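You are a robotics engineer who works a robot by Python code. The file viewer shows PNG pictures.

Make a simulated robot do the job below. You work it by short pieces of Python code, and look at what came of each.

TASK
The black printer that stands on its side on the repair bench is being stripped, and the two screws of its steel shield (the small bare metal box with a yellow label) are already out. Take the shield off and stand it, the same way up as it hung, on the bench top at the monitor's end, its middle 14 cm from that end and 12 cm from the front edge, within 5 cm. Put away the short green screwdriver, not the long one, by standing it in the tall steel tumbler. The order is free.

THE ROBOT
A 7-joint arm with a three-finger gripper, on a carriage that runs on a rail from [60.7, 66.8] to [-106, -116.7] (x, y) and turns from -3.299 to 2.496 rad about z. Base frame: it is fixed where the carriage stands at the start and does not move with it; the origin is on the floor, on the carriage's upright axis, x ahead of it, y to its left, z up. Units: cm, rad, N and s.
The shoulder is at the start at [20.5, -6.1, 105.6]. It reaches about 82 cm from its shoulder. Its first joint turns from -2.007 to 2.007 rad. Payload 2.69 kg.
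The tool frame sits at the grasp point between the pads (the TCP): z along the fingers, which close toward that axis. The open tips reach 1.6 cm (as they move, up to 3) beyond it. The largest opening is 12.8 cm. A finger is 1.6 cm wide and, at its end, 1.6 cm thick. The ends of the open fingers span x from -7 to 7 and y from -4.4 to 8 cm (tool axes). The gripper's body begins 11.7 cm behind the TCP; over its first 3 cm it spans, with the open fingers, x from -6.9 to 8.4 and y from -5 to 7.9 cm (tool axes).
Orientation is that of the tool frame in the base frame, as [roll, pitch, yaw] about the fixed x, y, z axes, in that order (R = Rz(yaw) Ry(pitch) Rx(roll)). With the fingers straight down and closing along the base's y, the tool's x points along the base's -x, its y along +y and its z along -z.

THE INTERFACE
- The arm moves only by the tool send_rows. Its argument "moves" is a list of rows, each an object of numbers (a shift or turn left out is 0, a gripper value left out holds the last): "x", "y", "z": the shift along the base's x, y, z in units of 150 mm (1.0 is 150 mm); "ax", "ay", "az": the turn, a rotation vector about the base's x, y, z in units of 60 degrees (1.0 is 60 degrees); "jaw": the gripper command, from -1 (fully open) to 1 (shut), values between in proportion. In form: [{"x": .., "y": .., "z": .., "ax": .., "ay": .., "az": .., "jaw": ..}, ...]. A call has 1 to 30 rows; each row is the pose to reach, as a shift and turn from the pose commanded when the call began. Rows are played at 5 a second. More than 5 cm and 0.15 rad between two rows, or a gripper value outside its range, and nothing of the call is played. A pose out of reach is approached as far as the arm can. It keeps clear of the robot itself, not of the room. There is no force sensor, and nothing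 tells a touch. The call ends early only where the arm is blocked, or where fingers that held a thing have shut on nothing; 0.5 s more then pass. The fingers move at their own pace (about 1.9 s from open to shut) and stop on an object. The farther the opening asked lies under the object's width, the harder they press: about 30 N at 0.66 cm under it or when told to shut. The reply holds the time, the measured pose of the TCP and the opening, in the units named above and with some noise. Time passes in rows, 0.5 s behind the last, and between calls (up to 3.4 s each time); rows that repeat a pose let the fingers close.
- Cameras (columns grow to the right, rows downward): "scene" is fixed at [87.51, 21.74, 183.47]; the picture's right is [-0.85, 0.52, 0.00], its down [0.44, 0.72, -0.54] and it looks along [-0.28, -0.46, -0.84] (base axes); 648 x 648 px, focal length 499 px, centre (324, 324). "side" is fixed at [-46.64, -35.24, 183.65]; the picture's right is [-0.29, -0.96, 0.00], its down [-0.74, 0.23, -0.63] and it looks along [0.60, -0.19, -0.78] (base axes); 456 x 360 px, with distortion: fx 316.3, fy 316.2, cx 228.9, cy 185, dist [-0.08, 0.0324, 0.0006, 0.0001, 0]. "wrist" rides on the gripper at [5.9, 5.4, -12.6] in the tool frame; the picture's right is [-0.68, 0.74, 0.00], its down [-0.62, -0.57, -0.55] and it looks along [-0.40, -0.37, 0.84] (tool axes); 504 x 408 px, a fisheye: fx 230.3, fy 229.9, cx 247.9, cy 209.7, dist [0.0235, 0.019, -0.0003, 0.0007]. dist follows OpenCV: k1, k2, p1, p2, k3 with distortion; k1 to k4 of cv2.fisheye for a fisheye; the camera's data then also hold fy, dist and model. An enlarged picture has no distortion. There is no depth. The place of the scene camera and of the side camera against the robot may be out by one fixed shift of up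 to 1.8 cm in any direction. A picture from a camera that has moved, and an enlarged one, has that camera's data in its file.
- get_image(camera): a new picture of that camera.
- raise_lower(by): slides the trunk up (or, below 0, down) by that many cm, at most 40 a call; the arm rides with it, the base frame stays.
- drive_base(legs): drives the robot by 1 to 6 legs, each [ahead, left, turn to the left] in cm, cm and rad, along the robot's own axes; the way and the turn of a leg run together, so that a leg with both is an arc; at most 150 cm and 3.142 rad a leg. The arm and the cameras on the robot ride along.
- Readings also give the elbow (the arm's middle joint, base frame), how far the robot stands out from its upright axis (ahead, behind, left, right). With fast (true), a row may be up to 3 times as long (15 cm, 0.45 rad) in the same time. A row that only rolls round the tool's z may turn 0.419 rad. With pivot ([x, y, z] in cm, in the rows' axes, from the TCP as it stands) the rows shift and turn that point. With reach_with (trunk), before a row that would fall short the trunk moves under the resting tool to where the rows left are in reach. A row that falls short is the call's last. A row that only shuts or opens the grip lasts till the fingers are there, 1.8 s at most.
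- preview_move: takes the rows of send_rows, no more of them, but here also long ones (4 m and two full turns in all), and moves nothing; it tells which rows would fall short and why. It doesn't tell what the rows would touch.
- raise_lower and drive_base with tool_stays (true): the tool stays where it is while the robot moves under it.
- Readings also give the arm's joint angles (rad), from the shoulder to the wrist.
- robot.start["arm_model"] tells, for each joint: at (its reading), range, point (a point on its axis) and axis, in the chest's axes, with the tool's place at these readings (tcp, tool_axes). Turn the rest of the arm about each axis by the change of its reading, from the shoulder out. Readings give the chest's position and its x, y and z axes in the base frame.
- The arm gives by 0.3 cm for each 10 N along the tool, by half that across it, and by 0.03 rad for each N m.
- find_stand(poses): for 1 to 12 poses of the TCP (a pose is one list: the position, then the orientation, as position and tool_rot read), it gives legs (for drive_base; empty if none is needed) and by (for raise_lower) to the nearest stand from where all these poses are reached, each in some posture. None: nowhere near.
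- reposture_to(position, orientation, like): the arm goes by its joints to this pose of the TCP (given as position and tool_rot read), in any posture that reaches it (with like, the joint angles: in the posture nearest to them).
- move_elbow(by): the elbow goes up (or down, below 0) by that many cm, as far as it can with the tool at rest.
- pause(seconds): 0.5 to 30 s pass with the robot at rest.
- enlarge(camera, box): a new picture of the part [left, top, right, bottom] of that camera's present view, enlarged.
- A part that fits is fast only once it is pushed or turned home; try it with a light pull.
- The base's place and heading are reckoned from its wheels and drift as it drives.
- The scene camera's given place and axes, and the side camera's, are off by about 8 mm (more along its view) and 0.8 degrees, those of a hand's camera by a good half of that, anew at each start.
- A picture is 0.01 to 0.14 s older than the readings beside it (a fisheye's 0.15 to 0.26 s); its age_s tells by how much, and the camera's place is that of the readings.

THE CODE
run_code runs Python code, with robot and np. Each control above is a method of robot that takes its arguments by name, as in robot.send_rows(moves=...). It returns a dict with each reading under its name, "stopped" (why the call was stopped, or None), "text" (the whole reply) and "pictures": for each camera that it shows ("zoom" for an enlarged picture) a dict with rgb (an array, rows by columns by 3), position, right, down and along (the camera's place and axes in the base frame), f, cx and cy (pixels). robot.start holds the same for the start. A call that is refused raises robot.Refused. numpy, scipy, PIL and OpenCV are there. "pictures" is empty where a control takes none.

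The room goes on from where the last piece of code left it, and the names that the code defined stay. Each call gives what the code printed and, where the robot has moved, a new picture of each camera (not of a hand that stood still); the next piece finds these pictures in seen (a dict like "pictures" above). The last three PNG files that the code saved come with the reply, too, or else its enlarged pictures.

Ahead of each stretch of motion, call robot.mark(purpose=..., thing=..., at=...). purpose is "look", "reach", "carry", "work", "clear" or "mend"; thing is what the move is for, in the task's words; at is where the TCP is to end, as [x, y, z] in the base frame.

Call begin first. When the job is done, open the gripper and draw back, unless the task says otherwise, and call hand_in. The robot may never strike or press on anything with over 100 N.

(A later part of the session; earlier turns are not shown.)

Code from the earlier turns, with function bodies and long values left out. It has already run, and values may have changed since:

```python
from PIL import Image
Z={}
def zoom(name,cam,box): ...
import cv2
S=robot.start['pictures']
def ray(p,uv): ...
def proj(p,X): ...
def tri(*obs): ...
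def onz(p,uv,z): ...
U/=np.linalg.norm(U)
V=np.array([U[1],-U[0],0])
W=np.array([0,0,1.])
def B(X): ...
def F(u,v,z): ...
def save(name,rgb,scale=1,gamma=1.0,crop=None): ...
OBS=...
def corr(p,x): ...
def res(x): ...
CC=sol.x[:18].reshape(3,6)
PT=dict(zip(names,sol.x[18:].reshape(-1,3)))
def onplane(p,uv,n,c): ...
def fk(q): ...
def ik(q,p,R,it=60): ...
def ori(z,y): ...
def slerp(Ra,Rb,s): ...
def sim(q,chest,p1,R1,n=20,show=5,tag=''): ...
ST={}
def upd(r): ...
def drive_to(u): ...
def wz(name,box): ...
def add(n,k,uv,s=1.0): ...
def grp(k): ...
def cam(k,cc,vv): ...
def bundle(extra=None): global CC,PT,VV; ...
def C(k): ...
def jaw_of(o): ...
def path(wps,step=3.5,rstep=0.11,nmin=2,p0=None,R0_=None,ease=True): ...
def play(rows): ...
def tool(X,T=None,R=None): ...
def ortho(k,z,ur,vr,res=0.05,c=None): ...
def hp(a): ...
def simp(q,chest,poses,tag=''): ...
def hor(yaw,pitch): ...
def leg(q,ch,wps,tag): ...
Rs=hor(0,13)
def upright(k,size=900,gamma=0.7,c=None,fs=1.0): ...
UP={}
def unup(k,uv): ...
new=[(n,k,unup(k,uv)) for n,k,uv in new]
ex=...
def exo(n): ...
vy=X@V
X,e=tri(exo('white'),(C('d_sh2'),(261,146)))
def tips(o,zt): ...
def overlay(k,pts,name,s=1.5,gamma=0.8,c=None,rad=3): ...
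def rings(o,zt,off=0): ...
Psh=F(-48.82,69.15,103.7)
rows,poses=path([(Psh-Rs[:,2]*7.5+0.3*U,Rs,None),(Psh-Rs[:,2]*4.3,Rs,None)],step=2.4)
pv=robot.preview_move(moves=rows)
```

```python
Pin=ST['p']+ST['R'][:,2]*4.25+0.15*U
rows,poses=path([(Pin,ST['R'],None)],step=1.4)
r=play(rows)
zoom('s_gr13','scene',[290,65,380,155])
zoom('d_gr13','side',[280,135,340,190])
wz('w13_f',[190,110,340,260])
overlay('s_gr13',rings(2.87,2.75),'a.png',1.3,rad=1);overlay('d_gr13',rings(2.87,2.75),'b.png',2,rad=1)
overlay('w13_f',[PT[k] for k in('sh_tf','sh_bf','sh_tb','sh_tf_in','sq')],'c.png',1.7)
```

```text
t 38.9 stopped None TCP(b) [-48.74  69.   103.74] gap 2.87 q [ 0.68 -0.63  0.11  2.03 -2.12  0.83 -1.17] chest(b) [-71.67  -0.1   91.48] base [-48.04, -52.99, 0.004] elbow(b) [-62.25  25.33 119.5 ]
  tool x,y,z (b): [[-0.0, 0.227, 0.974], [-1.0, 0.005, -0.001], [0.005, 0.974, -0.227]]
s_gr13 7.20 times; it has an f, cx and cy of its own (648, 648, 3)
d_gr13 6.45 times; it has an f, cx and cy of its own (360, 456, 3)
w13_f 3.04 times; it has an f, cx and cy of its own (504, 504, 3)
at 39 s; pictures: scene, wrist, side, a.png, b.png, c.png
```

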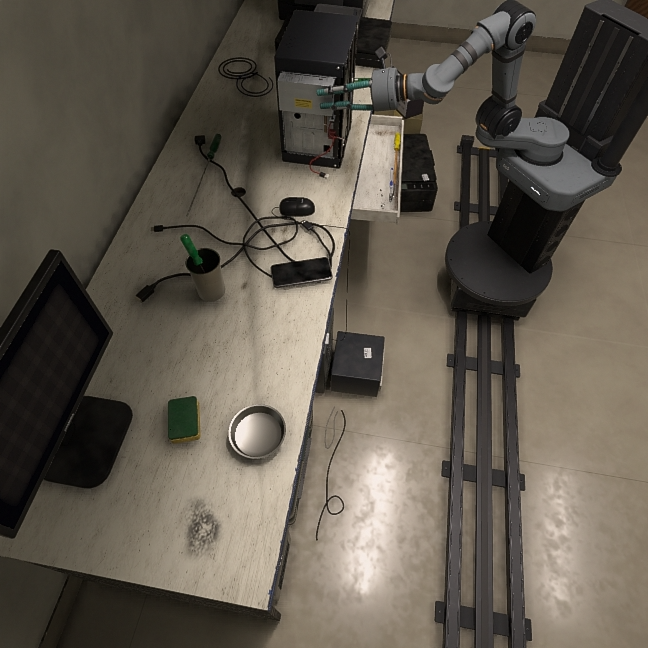

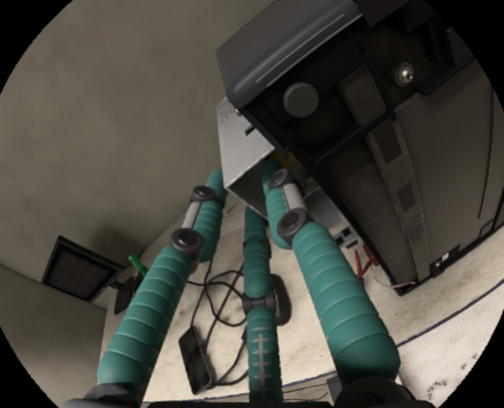

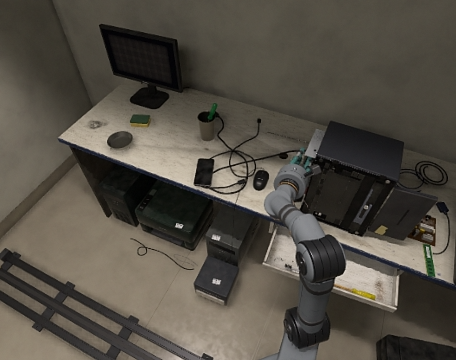

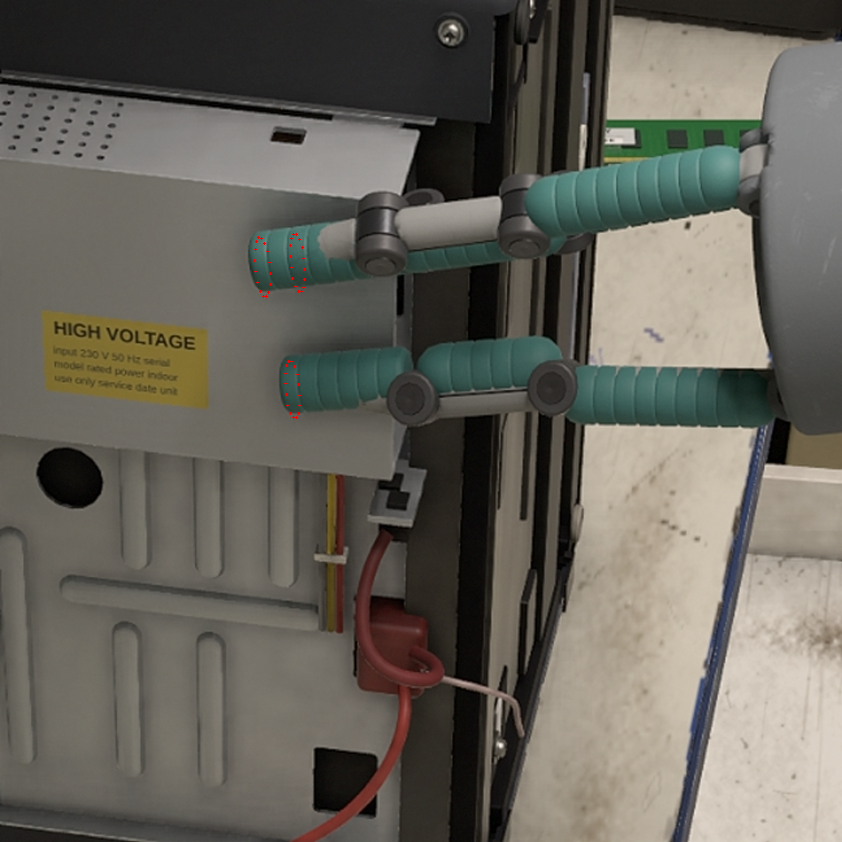

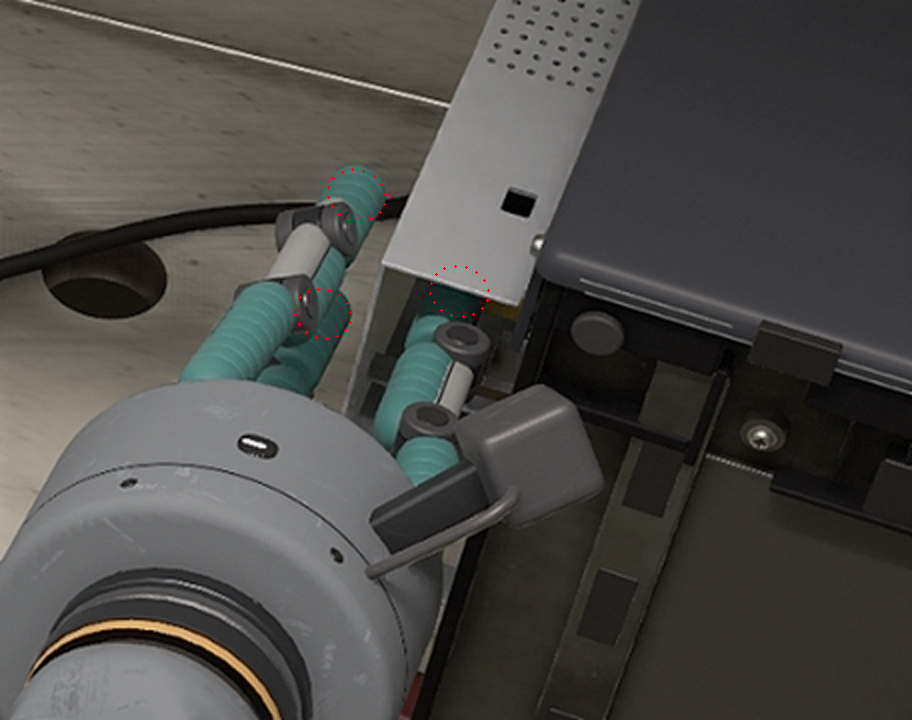

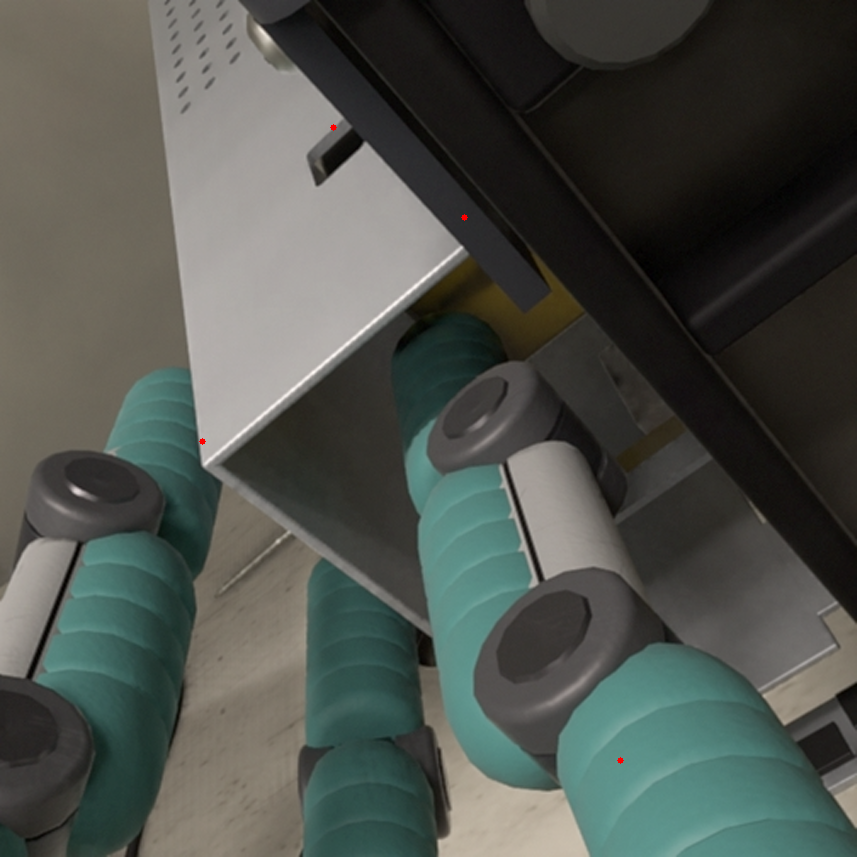

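```python
r=play([dict(jaw=1.0)])
zoom('s_gr14','scene',[270,60,380,170])
zoom('d_gr14','side',[280,122,350,185])
wz('w14_f',[190,80,360,260])
kp=[PT[k] for k in('sh_tf','sh_bf','sh_tb','sh_tf_in','sq')]
overlay('s_gr14',kp+[PT['prscrew']],'a.png',1.3,rad=2);overlay('d_gr14',kp+[PT['prs2']],'b.png',2,rad=2)
overlay('w14_f',kp,'c.png',1.7)
```

```text
t 39.8 stopped None TCP(b) [-48.76  69.02 103.73] gap 0.73 q [ 0.68 -0.63  0.11  2.03 -2.12  0.83 -1.17] chest(b) [-71.67  -0.1   91.48] base [-48.05, -52.99, 0.004] elbow(b) [-62.25  25.33 119.5 ]
  tool x,y,z (b): [[-0.001, 0.227, 0.974], [-1.0, 0.003, -0.001], [0.003, 0.974, -0.227]]
s_gr14 5.89 times; it has an f, cx and cy of its own (648, 648, 3)
d_gr14 5.62 times; it has an f, cx and cy of its own (360, 456, 3)
w14_f 2.38 times; it has an f, cx and cy of its own (504, 504, 3)
at 40 s; pictures: scene, wrist, side, a.png, b.png, c.png
```

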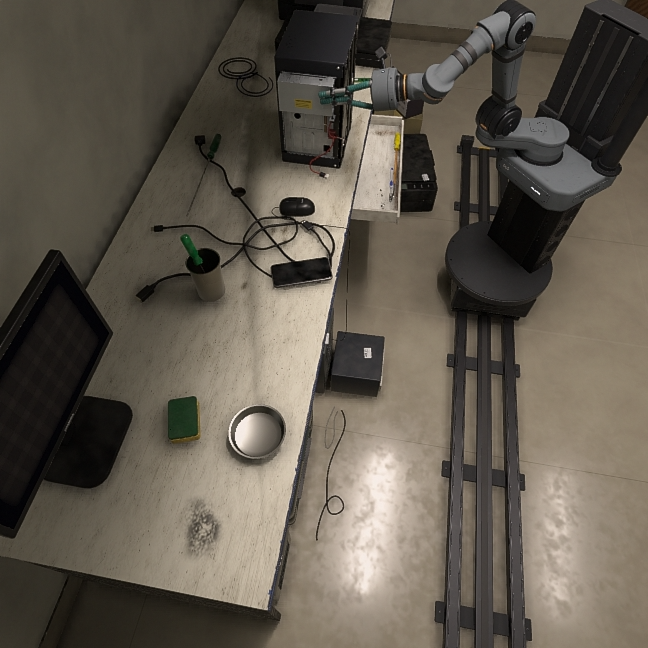

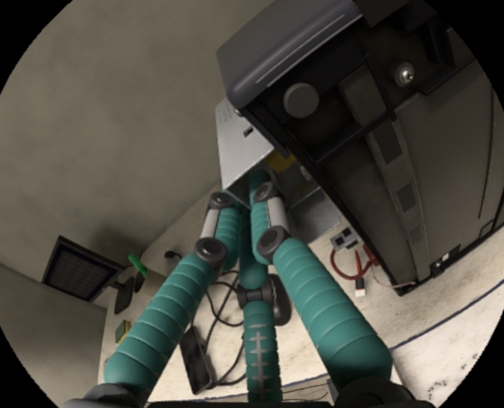

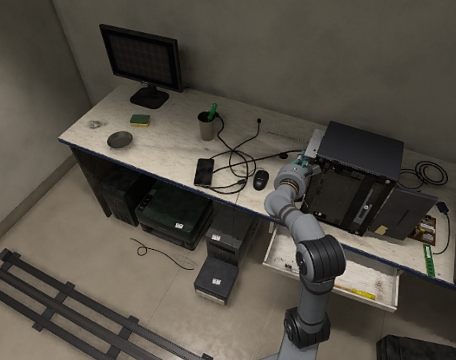

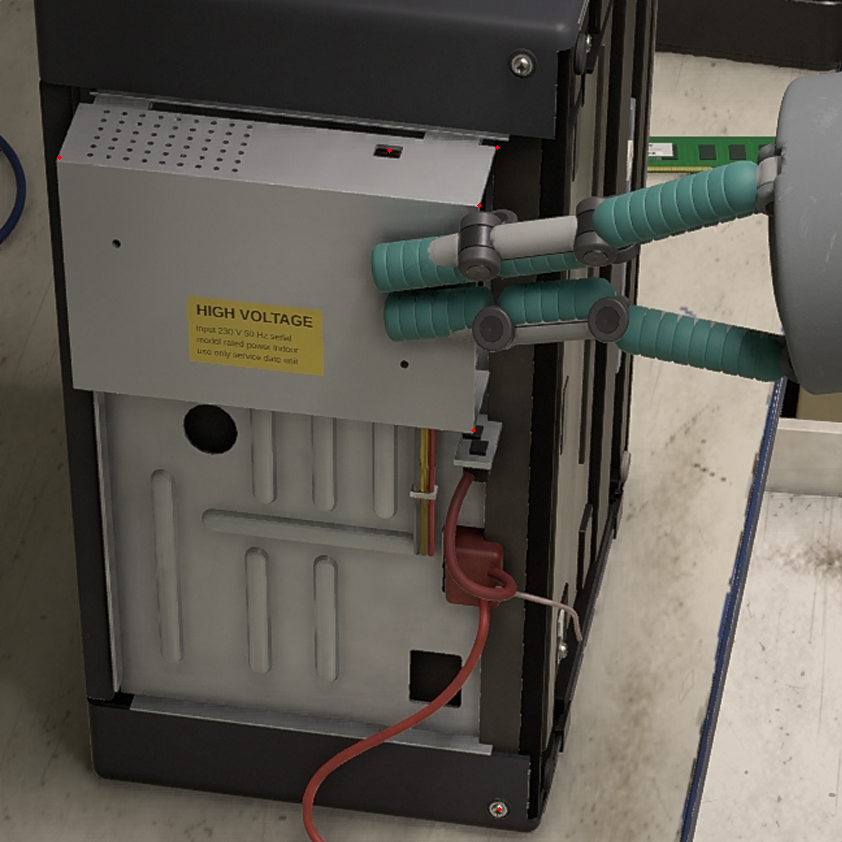

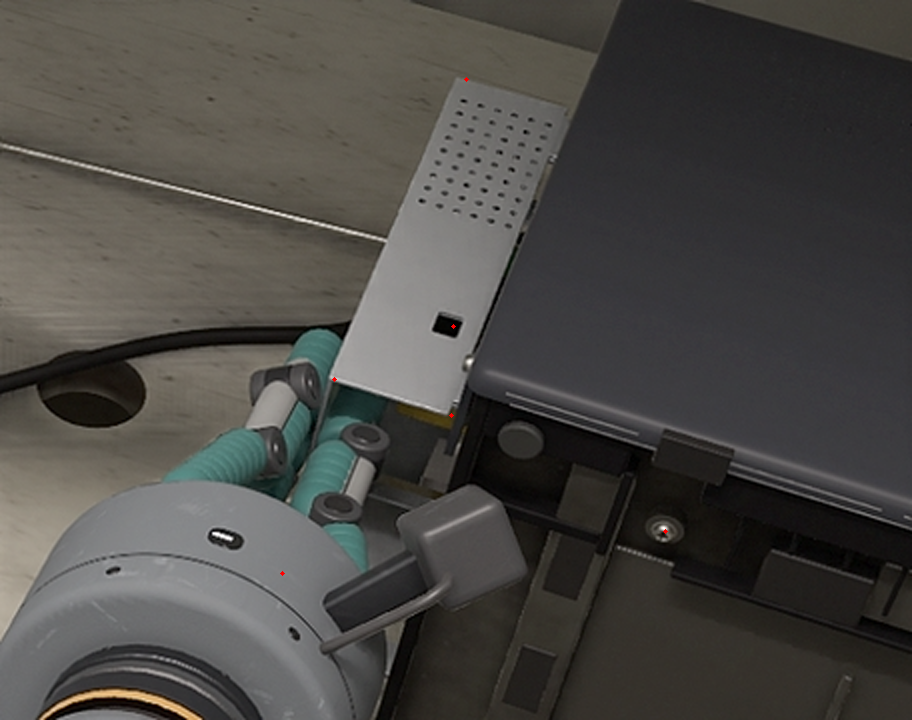

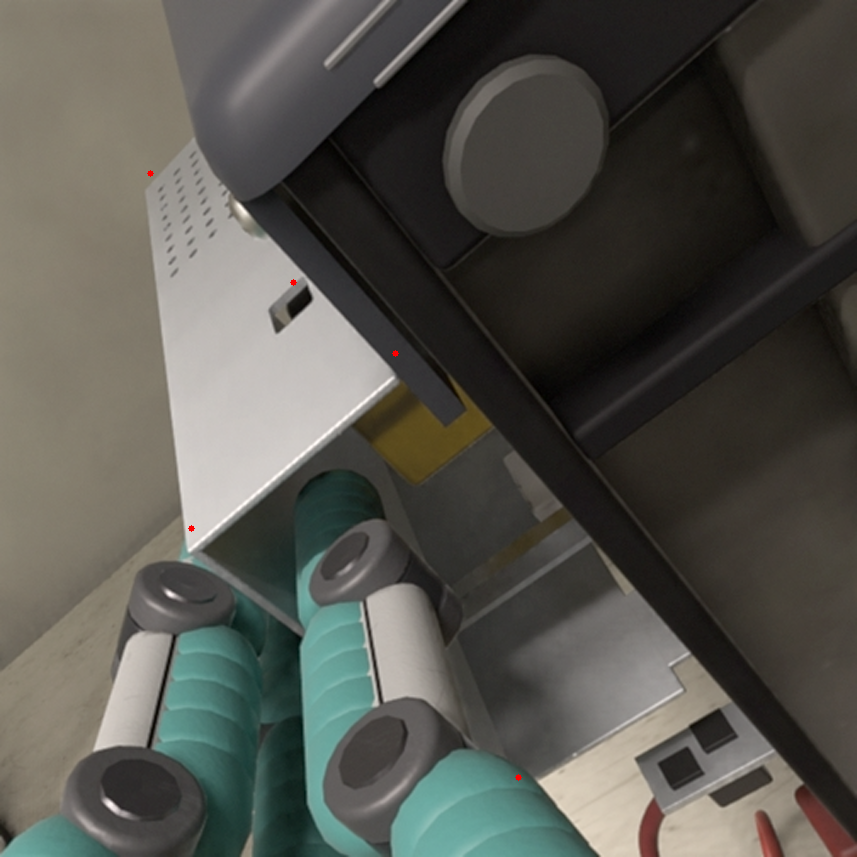

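```python
Tg,Rgr=ST['p'].copy(),ST['R'].copy()
robot.mark(purpose='work',thing='steel shield',at=[float(a) for a in Tg+6.5*U])
rows,poses=path([(ST['p']+1.5*U,ST['R'],None)],step=0.5)
r=play(rows)
zoom('s_gr15','scene',[270,60,380,170])
zoom('d_gr15','side',[280,122,350,185])
wz('w15_f',[190,80,360,260])
kp2=[k+ST['p']-Tg for k in kp]
overlay('s_gr15',kp2+[PT['prscrew']],'a.png',1.3,rad=2);overlay('d_gr15',kp2+[PT['prs2']],'b.png',2,rad=2)
overlay('w15_f',kp2,'c.png',1.7)
```

```text
t 41.1 stopped None TCP(b) [-47.19  69.11 103.68] gap 0.68 q [ 0.64 -0.62  0.13  2.   -2.1   0.85 -1.2 ] chest(b) [-71.66  -0.1   91.48] base [-48.05, -52.99, 0.004] elbow(b) [-61.44  25.4  119.27]
  tool x,y,z (b): [[-0.0, 0.228, 0.974], [-1.0, 0.0, -0.0], [0.0, 0.974, -0.228]]
s_gr15 5.89 times; it has an f, cx and cy of its own (648, 648, 3)
d_gr15 5.62 times; it has an f, cx and cy of its own (360, 456, 3)
w15_f 2.38 times; it has an f, cx and cy of its own (504, 504, 3)
at 41 s; pictures: scene, wrist, side, a.png, b.png, c.png
```

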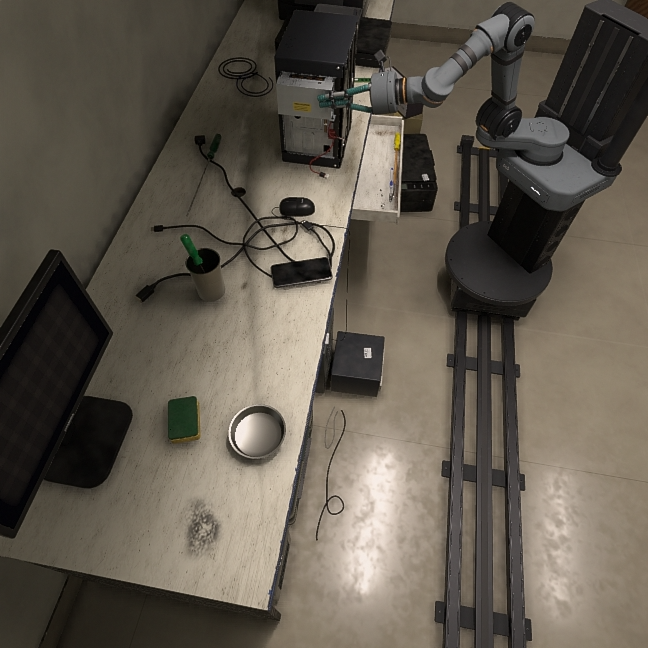

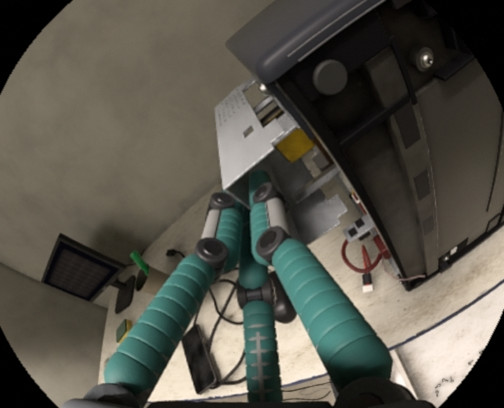

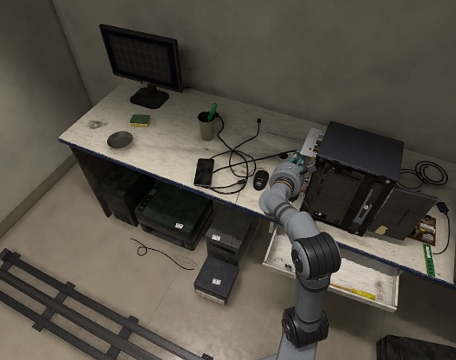

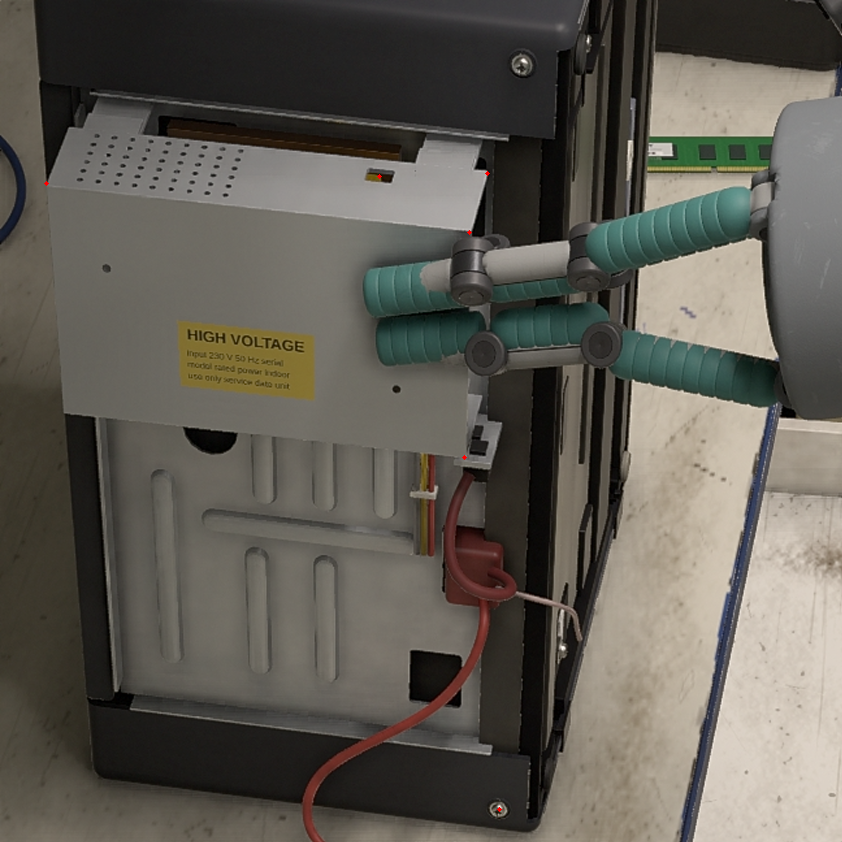

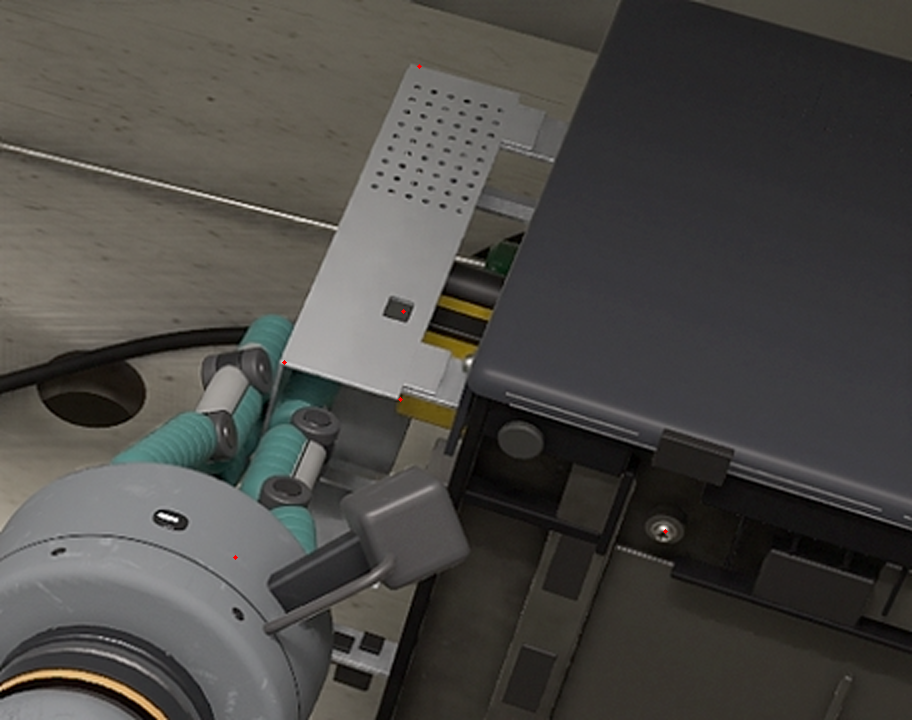

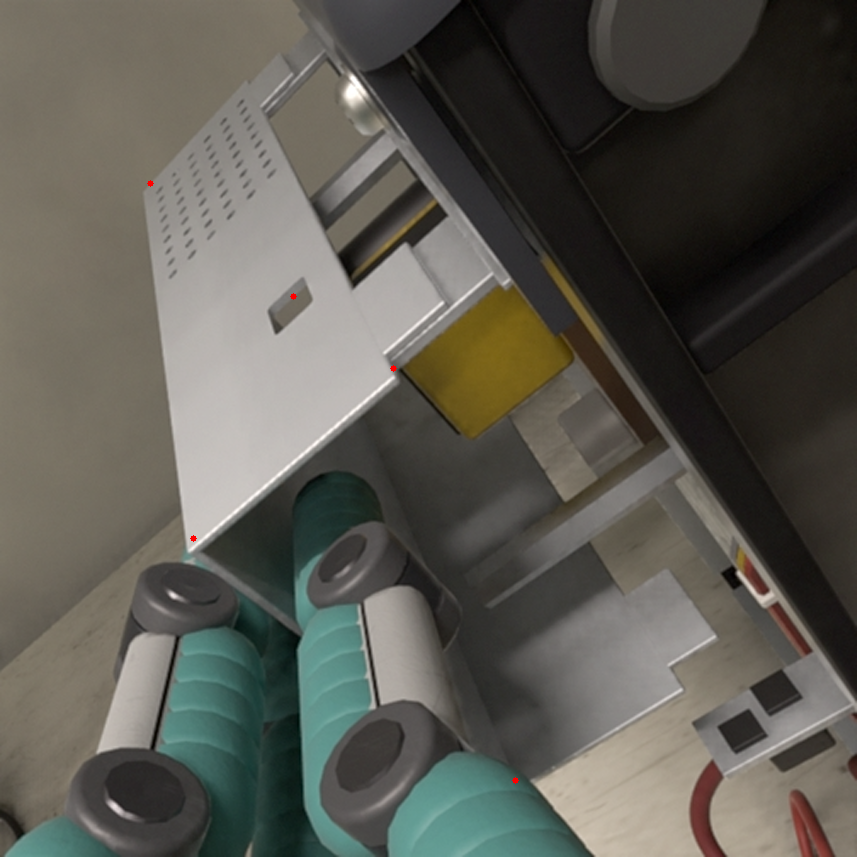

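```python
sc=corr(S['scene'],CC[0]);sd=corr(S['side'],CC[1])
for a,b in[((57,250),(177,40)),((112,335),(183,92)),((14,537),(112,72))]:
    X,e=tri((sc,a),(sd,b));print('monitor',B(X),e)
Poff=ST['p']+9*U+0.2*W
robot.mark(purpose='work',thing='steel shield',at=[float(a) for a in Poff])
rows,poses=path([(ST['p']+2*U+0.12*W,ST['R'],None),(Poff,ST['R'],None)],step=1.4)
r=play(rows)
zoom('s_gr16','scene',[262,62,372,172])
zoom('d_gr16','side',[265,118,345,185])
wz('w16_f',[190,80,360,260])
kp2=[k+ST['p']-Tg for k in kp]
overlay('s_gr16',kp2+[PT['prscrew']],'a.png',1.3,rad=2);overlay('d_gr16',kp2+[PT['prs2']],'b.png',2,rad=2)
overlay('w16_f',kp2,'c.png',1.7)
```

```text
monitor [ 23.63 107.85 114.33] [0.2 0.2]
monitor [ 24.05 107.78  85.77] [0.49 0.49]
monitor [ 68.67 106.18  88.12] [0.14 0.14]
t 43.5 stopped None TCP(b) [-38.33  69.07 103.98] gap 0.68 q [ 0.45 -0.55  0.28  1.78 -1.97  0.96 -1.36] chest(b) [-71.66  -0.09  91.48] base [-48.05, -52.99, 0.004] elbow(b) [-54.95  27.23 118.21]
  tool x,y,z (b): [[-0.001, 0.231, 0.973], [-1.0, 0.004, -0.002], [0.004, 0.973, -0.231]]
s_gr16 5.89 times; it has an f, cx and cy of its own (648, 648, 3)
d_gr16 5.29 times; it has an f, cx and cy of its own (360, 456, 3)
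w16_f 2.38 times; it has an f, cx and cy of its own (504, 504, 3)
at 44 s; pictures: scene, wrist, side, a.png, b.png, c.png
```

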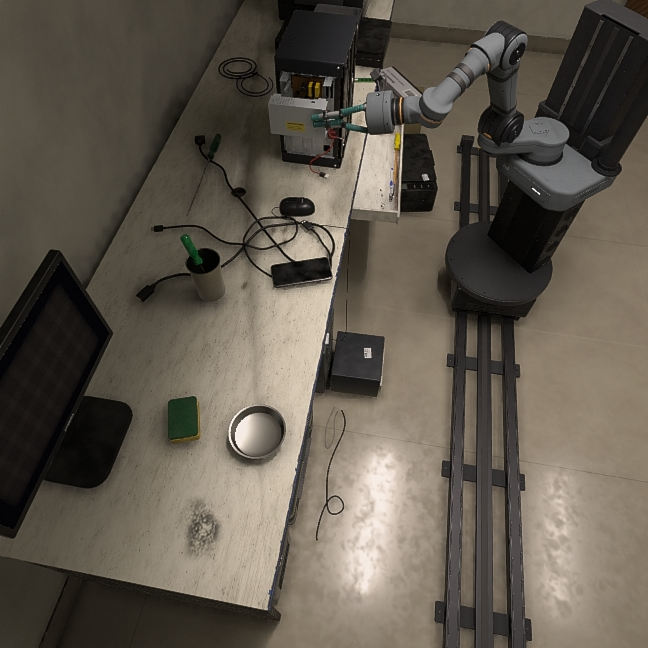

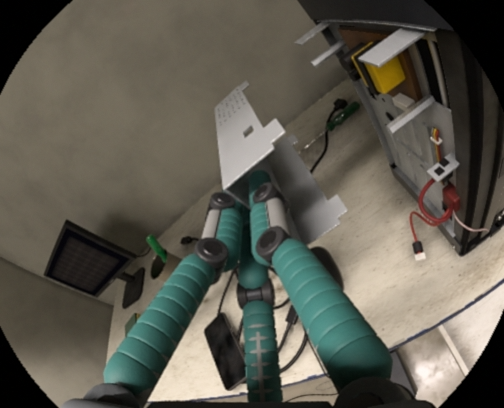

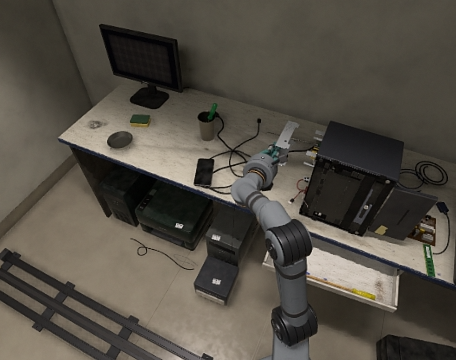

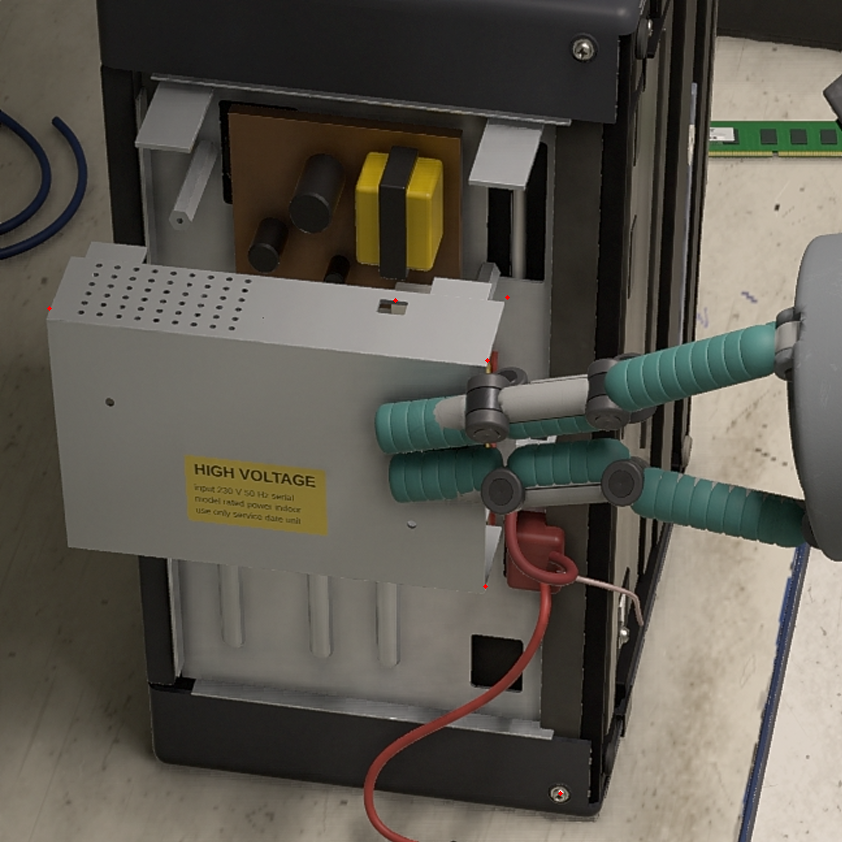

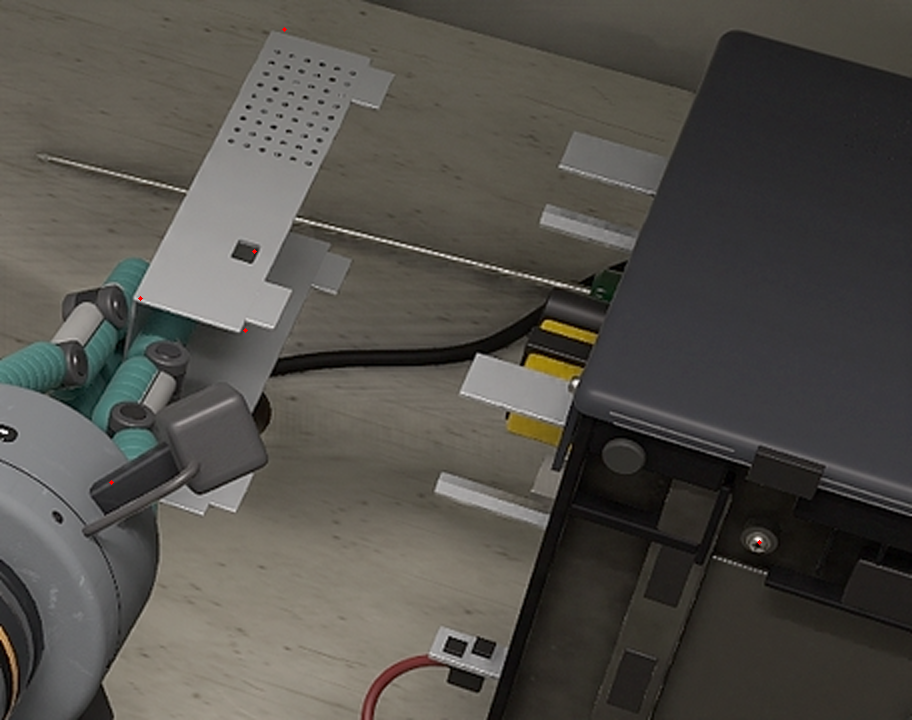

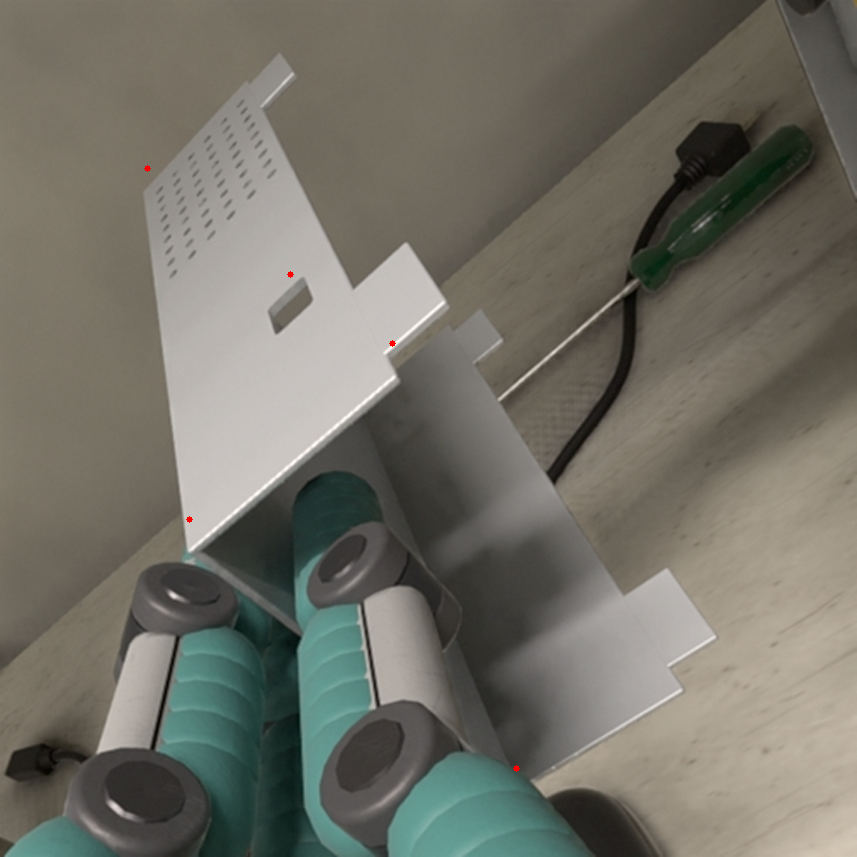

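```python
zb=76.16
e1=[B(onz(C('s_end'),uv,zb)) for uv in[(501,514),(0,412),(606,0)]];print(e1)
print([B(onz(C('w_end'),uv,zb)) for uv in[(0,113),(300,112),(385,167),(275,430)]])
uend=71.35;vfront=59.6
goal=F(uend-14,vfront+12,zb)
mid_t=tool(F(-49.0-2.1,76.0,97.58),Tg,Rgr);print(mid_t)
Pplace=goal-Rgr@mid_t;print(B(Pplace))
robot.mark(purpose='carry',thing='steel shield',at=[float(a) for a in Pplace])
r=drive_to(26.0)
zoom('s_gr17','scene',[110,440,318,648])
zoom('d_gr17','side',[30,50,140,150])
save('a.png',Z['s_gr17']['rgb'],1.3,0.8);save('b.png',Z['d_gr17']['rgb'],2,0.8)
```

```text
[array([71.48, 59.69, 76.16]), array([71.53, 87.12, 76.16]), array([44.19, 59.72, 76.16])]
[array([29.16, 59.49, 76.16]), array([60.05, 59.44, 76.16]), array([71.26, 66.02, 76.16]), array([ 71.83, 111.73,  76.16])]
[-4.4   2.37  8.19]
[59.69 64.62 82.31]
t 48.8 stopped None TCP(b) [ 58.9   69.19 103.83] gap 0.68 q [ 0.45 -0.55  0.28  1.78 -1.97  0.95 -1.36] chest(b) [25.49  0.03 91.52] base [17.34, 18.7, 0.001] elbow(b) [ 42.16  26.74 118.52]
  tool x,y,z (b): [[-0.001, 0.23, 0.973], [-1.0, 0.001, -0.002], [0.001, 0.973, -0.23]]
s_gr17 3.12 times; it has an f, cx and cy of its own (648, 648, 3)
d_gr17 3.42 times; it has an f, cx and cy of its own (360, 456, 3)
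at 49 s; pictures: scene, wrist, side, a.png, b.png
```

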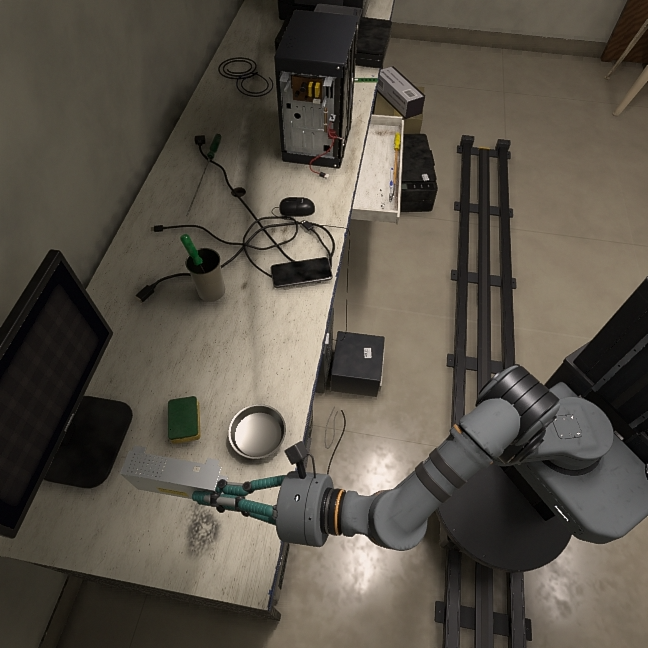

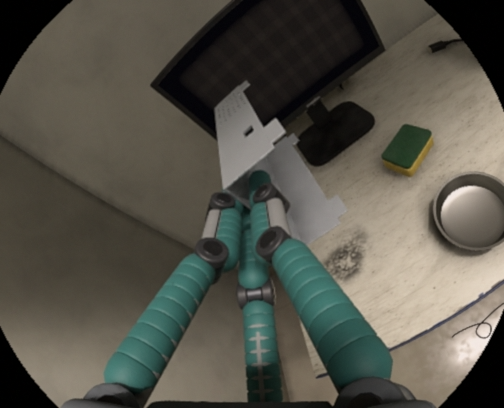

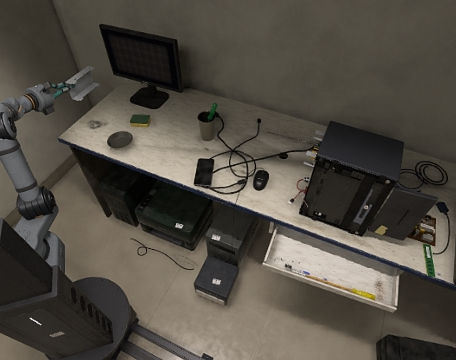

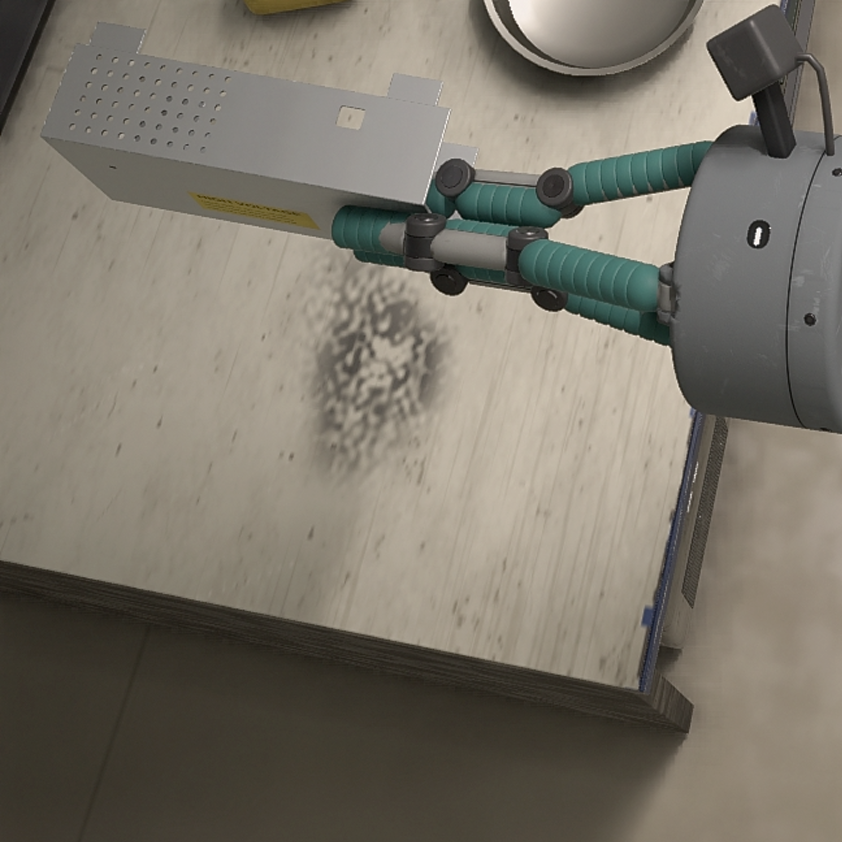

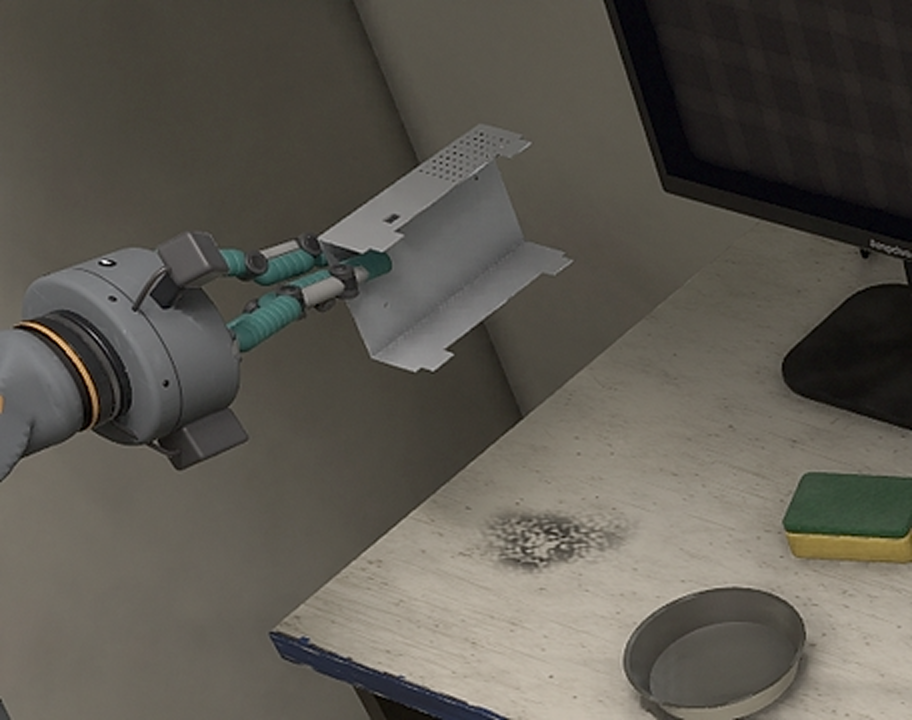

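```python
zoom('s_b17','scene',[165,490,285,610]);zoom('d_b17','side',[62,100,132,152]);wz('w17_b',[300,210,420,320])
for n,a,b in[('tb',(40,135),(480,124)),('tf',(424,205),(320,237)),('sq',(350,117),(392,218)),('tabb',(98,22),(531,142)),('tabf',(441,80),(385,251))]:
    X,e=tri((C('s_gr17'),np.array(a)/1.3),(C('d_gr17'),np.array(b)/2));print(n,B(X),e,tool(X))
print('expected',[tool(PT[k],Tg,Rgr) for k in('sh_tb','sh_tf','sq')])
for ka,kb in[('s_b17','d_b17'),('s_b17','w17_b'),('d_b17','w17_b')]:
  ur,vr=(53,62),(70,79)
  for z in(75.6,76.16,76.7):
    a=hp(ortho(ka,z,(ur[0]-1.5,ur[1]+1.5),(vr[0]-1.5,vr[1]+1.5)));b=hp(ortho(kb,z,ur,vr))
    m=cv2.matchTemplate(a,b,cv2.TM_CCOEFF_NORMED);_,mv,_,ml=cv2.minMaxLoc(m);print(ka,kb,z,round(mv,2),'du,dv',round(ml[0]*.05-1.5,2),round(ml[1]*.05-1.5,2))
rows,poses=path([(Pplace+5*W,Rgr,None),(Pplace,Rgr,None)],step=2.5)
q=simp(ST['q'],np.array(ST['r']['chest position']),poses,'place')
q=leg(q,np.array(ST['r']['chest position']),[(Pplace-8*Rgr[:,2],Rgr,None),(Pplace-11*Rgr[:,2]+10*W,Rgr,None)],'back')
```

```text
s_b17 5.40 times; it has an f, cx and cy of its own (648, 648, 3)
d_b17 6.20 times; it has an f, cx and cy of its own (360, 456, 3)
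w17_b 2.90 times; it has an f, cx and cy of its own (504, 504, 3)
tb [ 58.7   83.73 106.35] [0.07 0.07] [ 5.79  0.21 13.57]
tf [ 58.59  68.68 106.42] [0.09 0.09] [ 2.4   0.3  -1.09]
sq [ 55.96  72.33 106.45] [0.02 0.02] [3.28 2.94 2.45]
tabb [ 54.08  83.27 106.38] [0.02 0.02] [ 5.72  4.83 13.11]
tabf [ 53.91  69.36 106.35] [0.01 0.01] [ 2.5   4.98 -0.42]
expected [array([ 5.93,  0.52, 13.49]), array([ 2.49,  0.36, -1.17]), array([3.36, 3.06, 2.37])]
s_b17 d_b17 75.6 0.6 du,dv -0.5 -0.25
s_b17 d_b17 76.16 0.63 du,dv 0.2 0.1
s_b17 d_b17 76.7 0.68 du,dv 0.85 0.4
s_b17 w17_b 75.6 0.63 du,dv -0.15 0.15
s_b17 w17_b 76.16 0.62 du,dv 0.0 0.3
s_b17 w17_b 76.7 0.61 du,dv 0.2 0.4
d_b17 w17_b 75.6 0.98 du,dv 0.35 0.4
d_b17 w17_b 76.16 0.97 du,dv -0.2 0.2
d_b17 w17_b 76.7 0.95 du,dv -0.7 0.05
   place [ 0.53 -0.79  0.75  2.1  -2.48  1.41 -0.66] maxstep 0.10 err 0.0000 min|q6| 0.97 lim 0.38
   back [ 0.36 -0.89  0.22  2.34 -2.11  1.44 -1.  ] maxstep 0.13 err 0.0000 min|q6| 1.44 lim 0.19
at 49 s; pictures: 126_zoom.png, 127_zoom.png, 128_zoom.png
```

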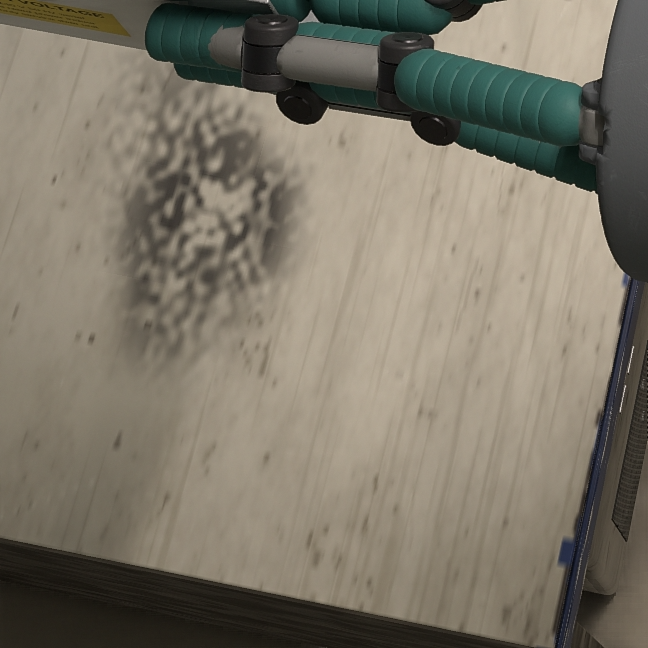

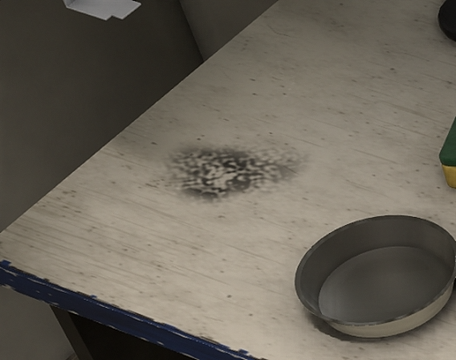

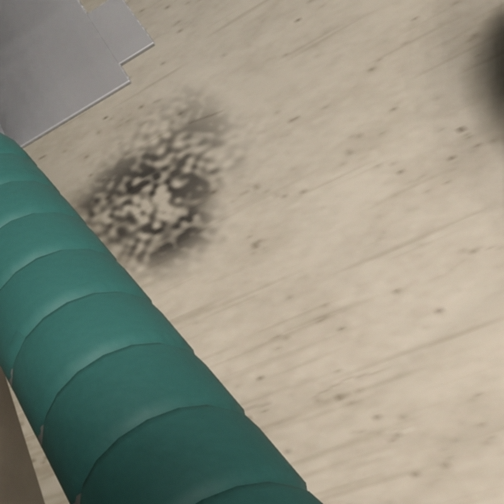

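```python
Pplace=F(59.7,64.65,82.3)
robot.mark(purpose='carry',thing='steel shield',at=[float(a) for a in Pplace])
rows,poses=path([(Pplace+6*W,Rgr,None),(Pplace+0.8*W,Rgr,None)],step=2.8)
for dz in(0.45,0.8):
    a=dict(rows[-1] if dz==0.45 else rows[-2]);a['z']-=dz/15;rows.append(a)
print([round(a['z']*15,2) for a in rows])
pv=robot.preview_move(moves=rows);print(pv['text'])
if 'every row' in pv['text']:
    r=play(rows)
    zoom('s_gr18','scene',[160,465,310,615])
    zoom('d_gr18','side',[45,90,125,155])
    wz('w18_f',[240,110,380,260])
    save('a.png',Z['s_gr18']['rgb'],1.3,0.8);save('b.png',Z['d_gr18']['rgb'],2,0.8);save('c.png',Z['w18_f']['rgb'],1.6,0.8)
```

```text
[-0.86, -2.59, -5.09, -7.61, -10.16, -12.73, -15.32, -17.94, -19.8, -20.73, -21.18, -21.53]
every row is in reach
t 51.5 stopped None TCP(b) [59.85 64.67 82.24] gap 0.68 q [ 0.53 -0.78  0.75  2.1  -2.48  1.41 -0.66] chest(b) [25.51  0.02 91.52] base [17.36, 18.72, 0.001] elbow(b) [ 51.51  31.98 110.01]
  tool x,y,z (b): [[-0.001, 0.228, 0.974], [-1.0, 0.001, -0.002], [0.001, 0.974, -0.228]]
s_gr18 4.32 times; it has an f, cx and cy of its own (648, 648, 3)
d_gr18 5.30 times; it has an f, cx and cy of its own (360, 456, 3)
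w18_f 2.87 times; it has an f, cx and cy of its own (504, 504, 3)
at 52 s; pictures: scene, wrist, side, a.png, b.png, c.png
```

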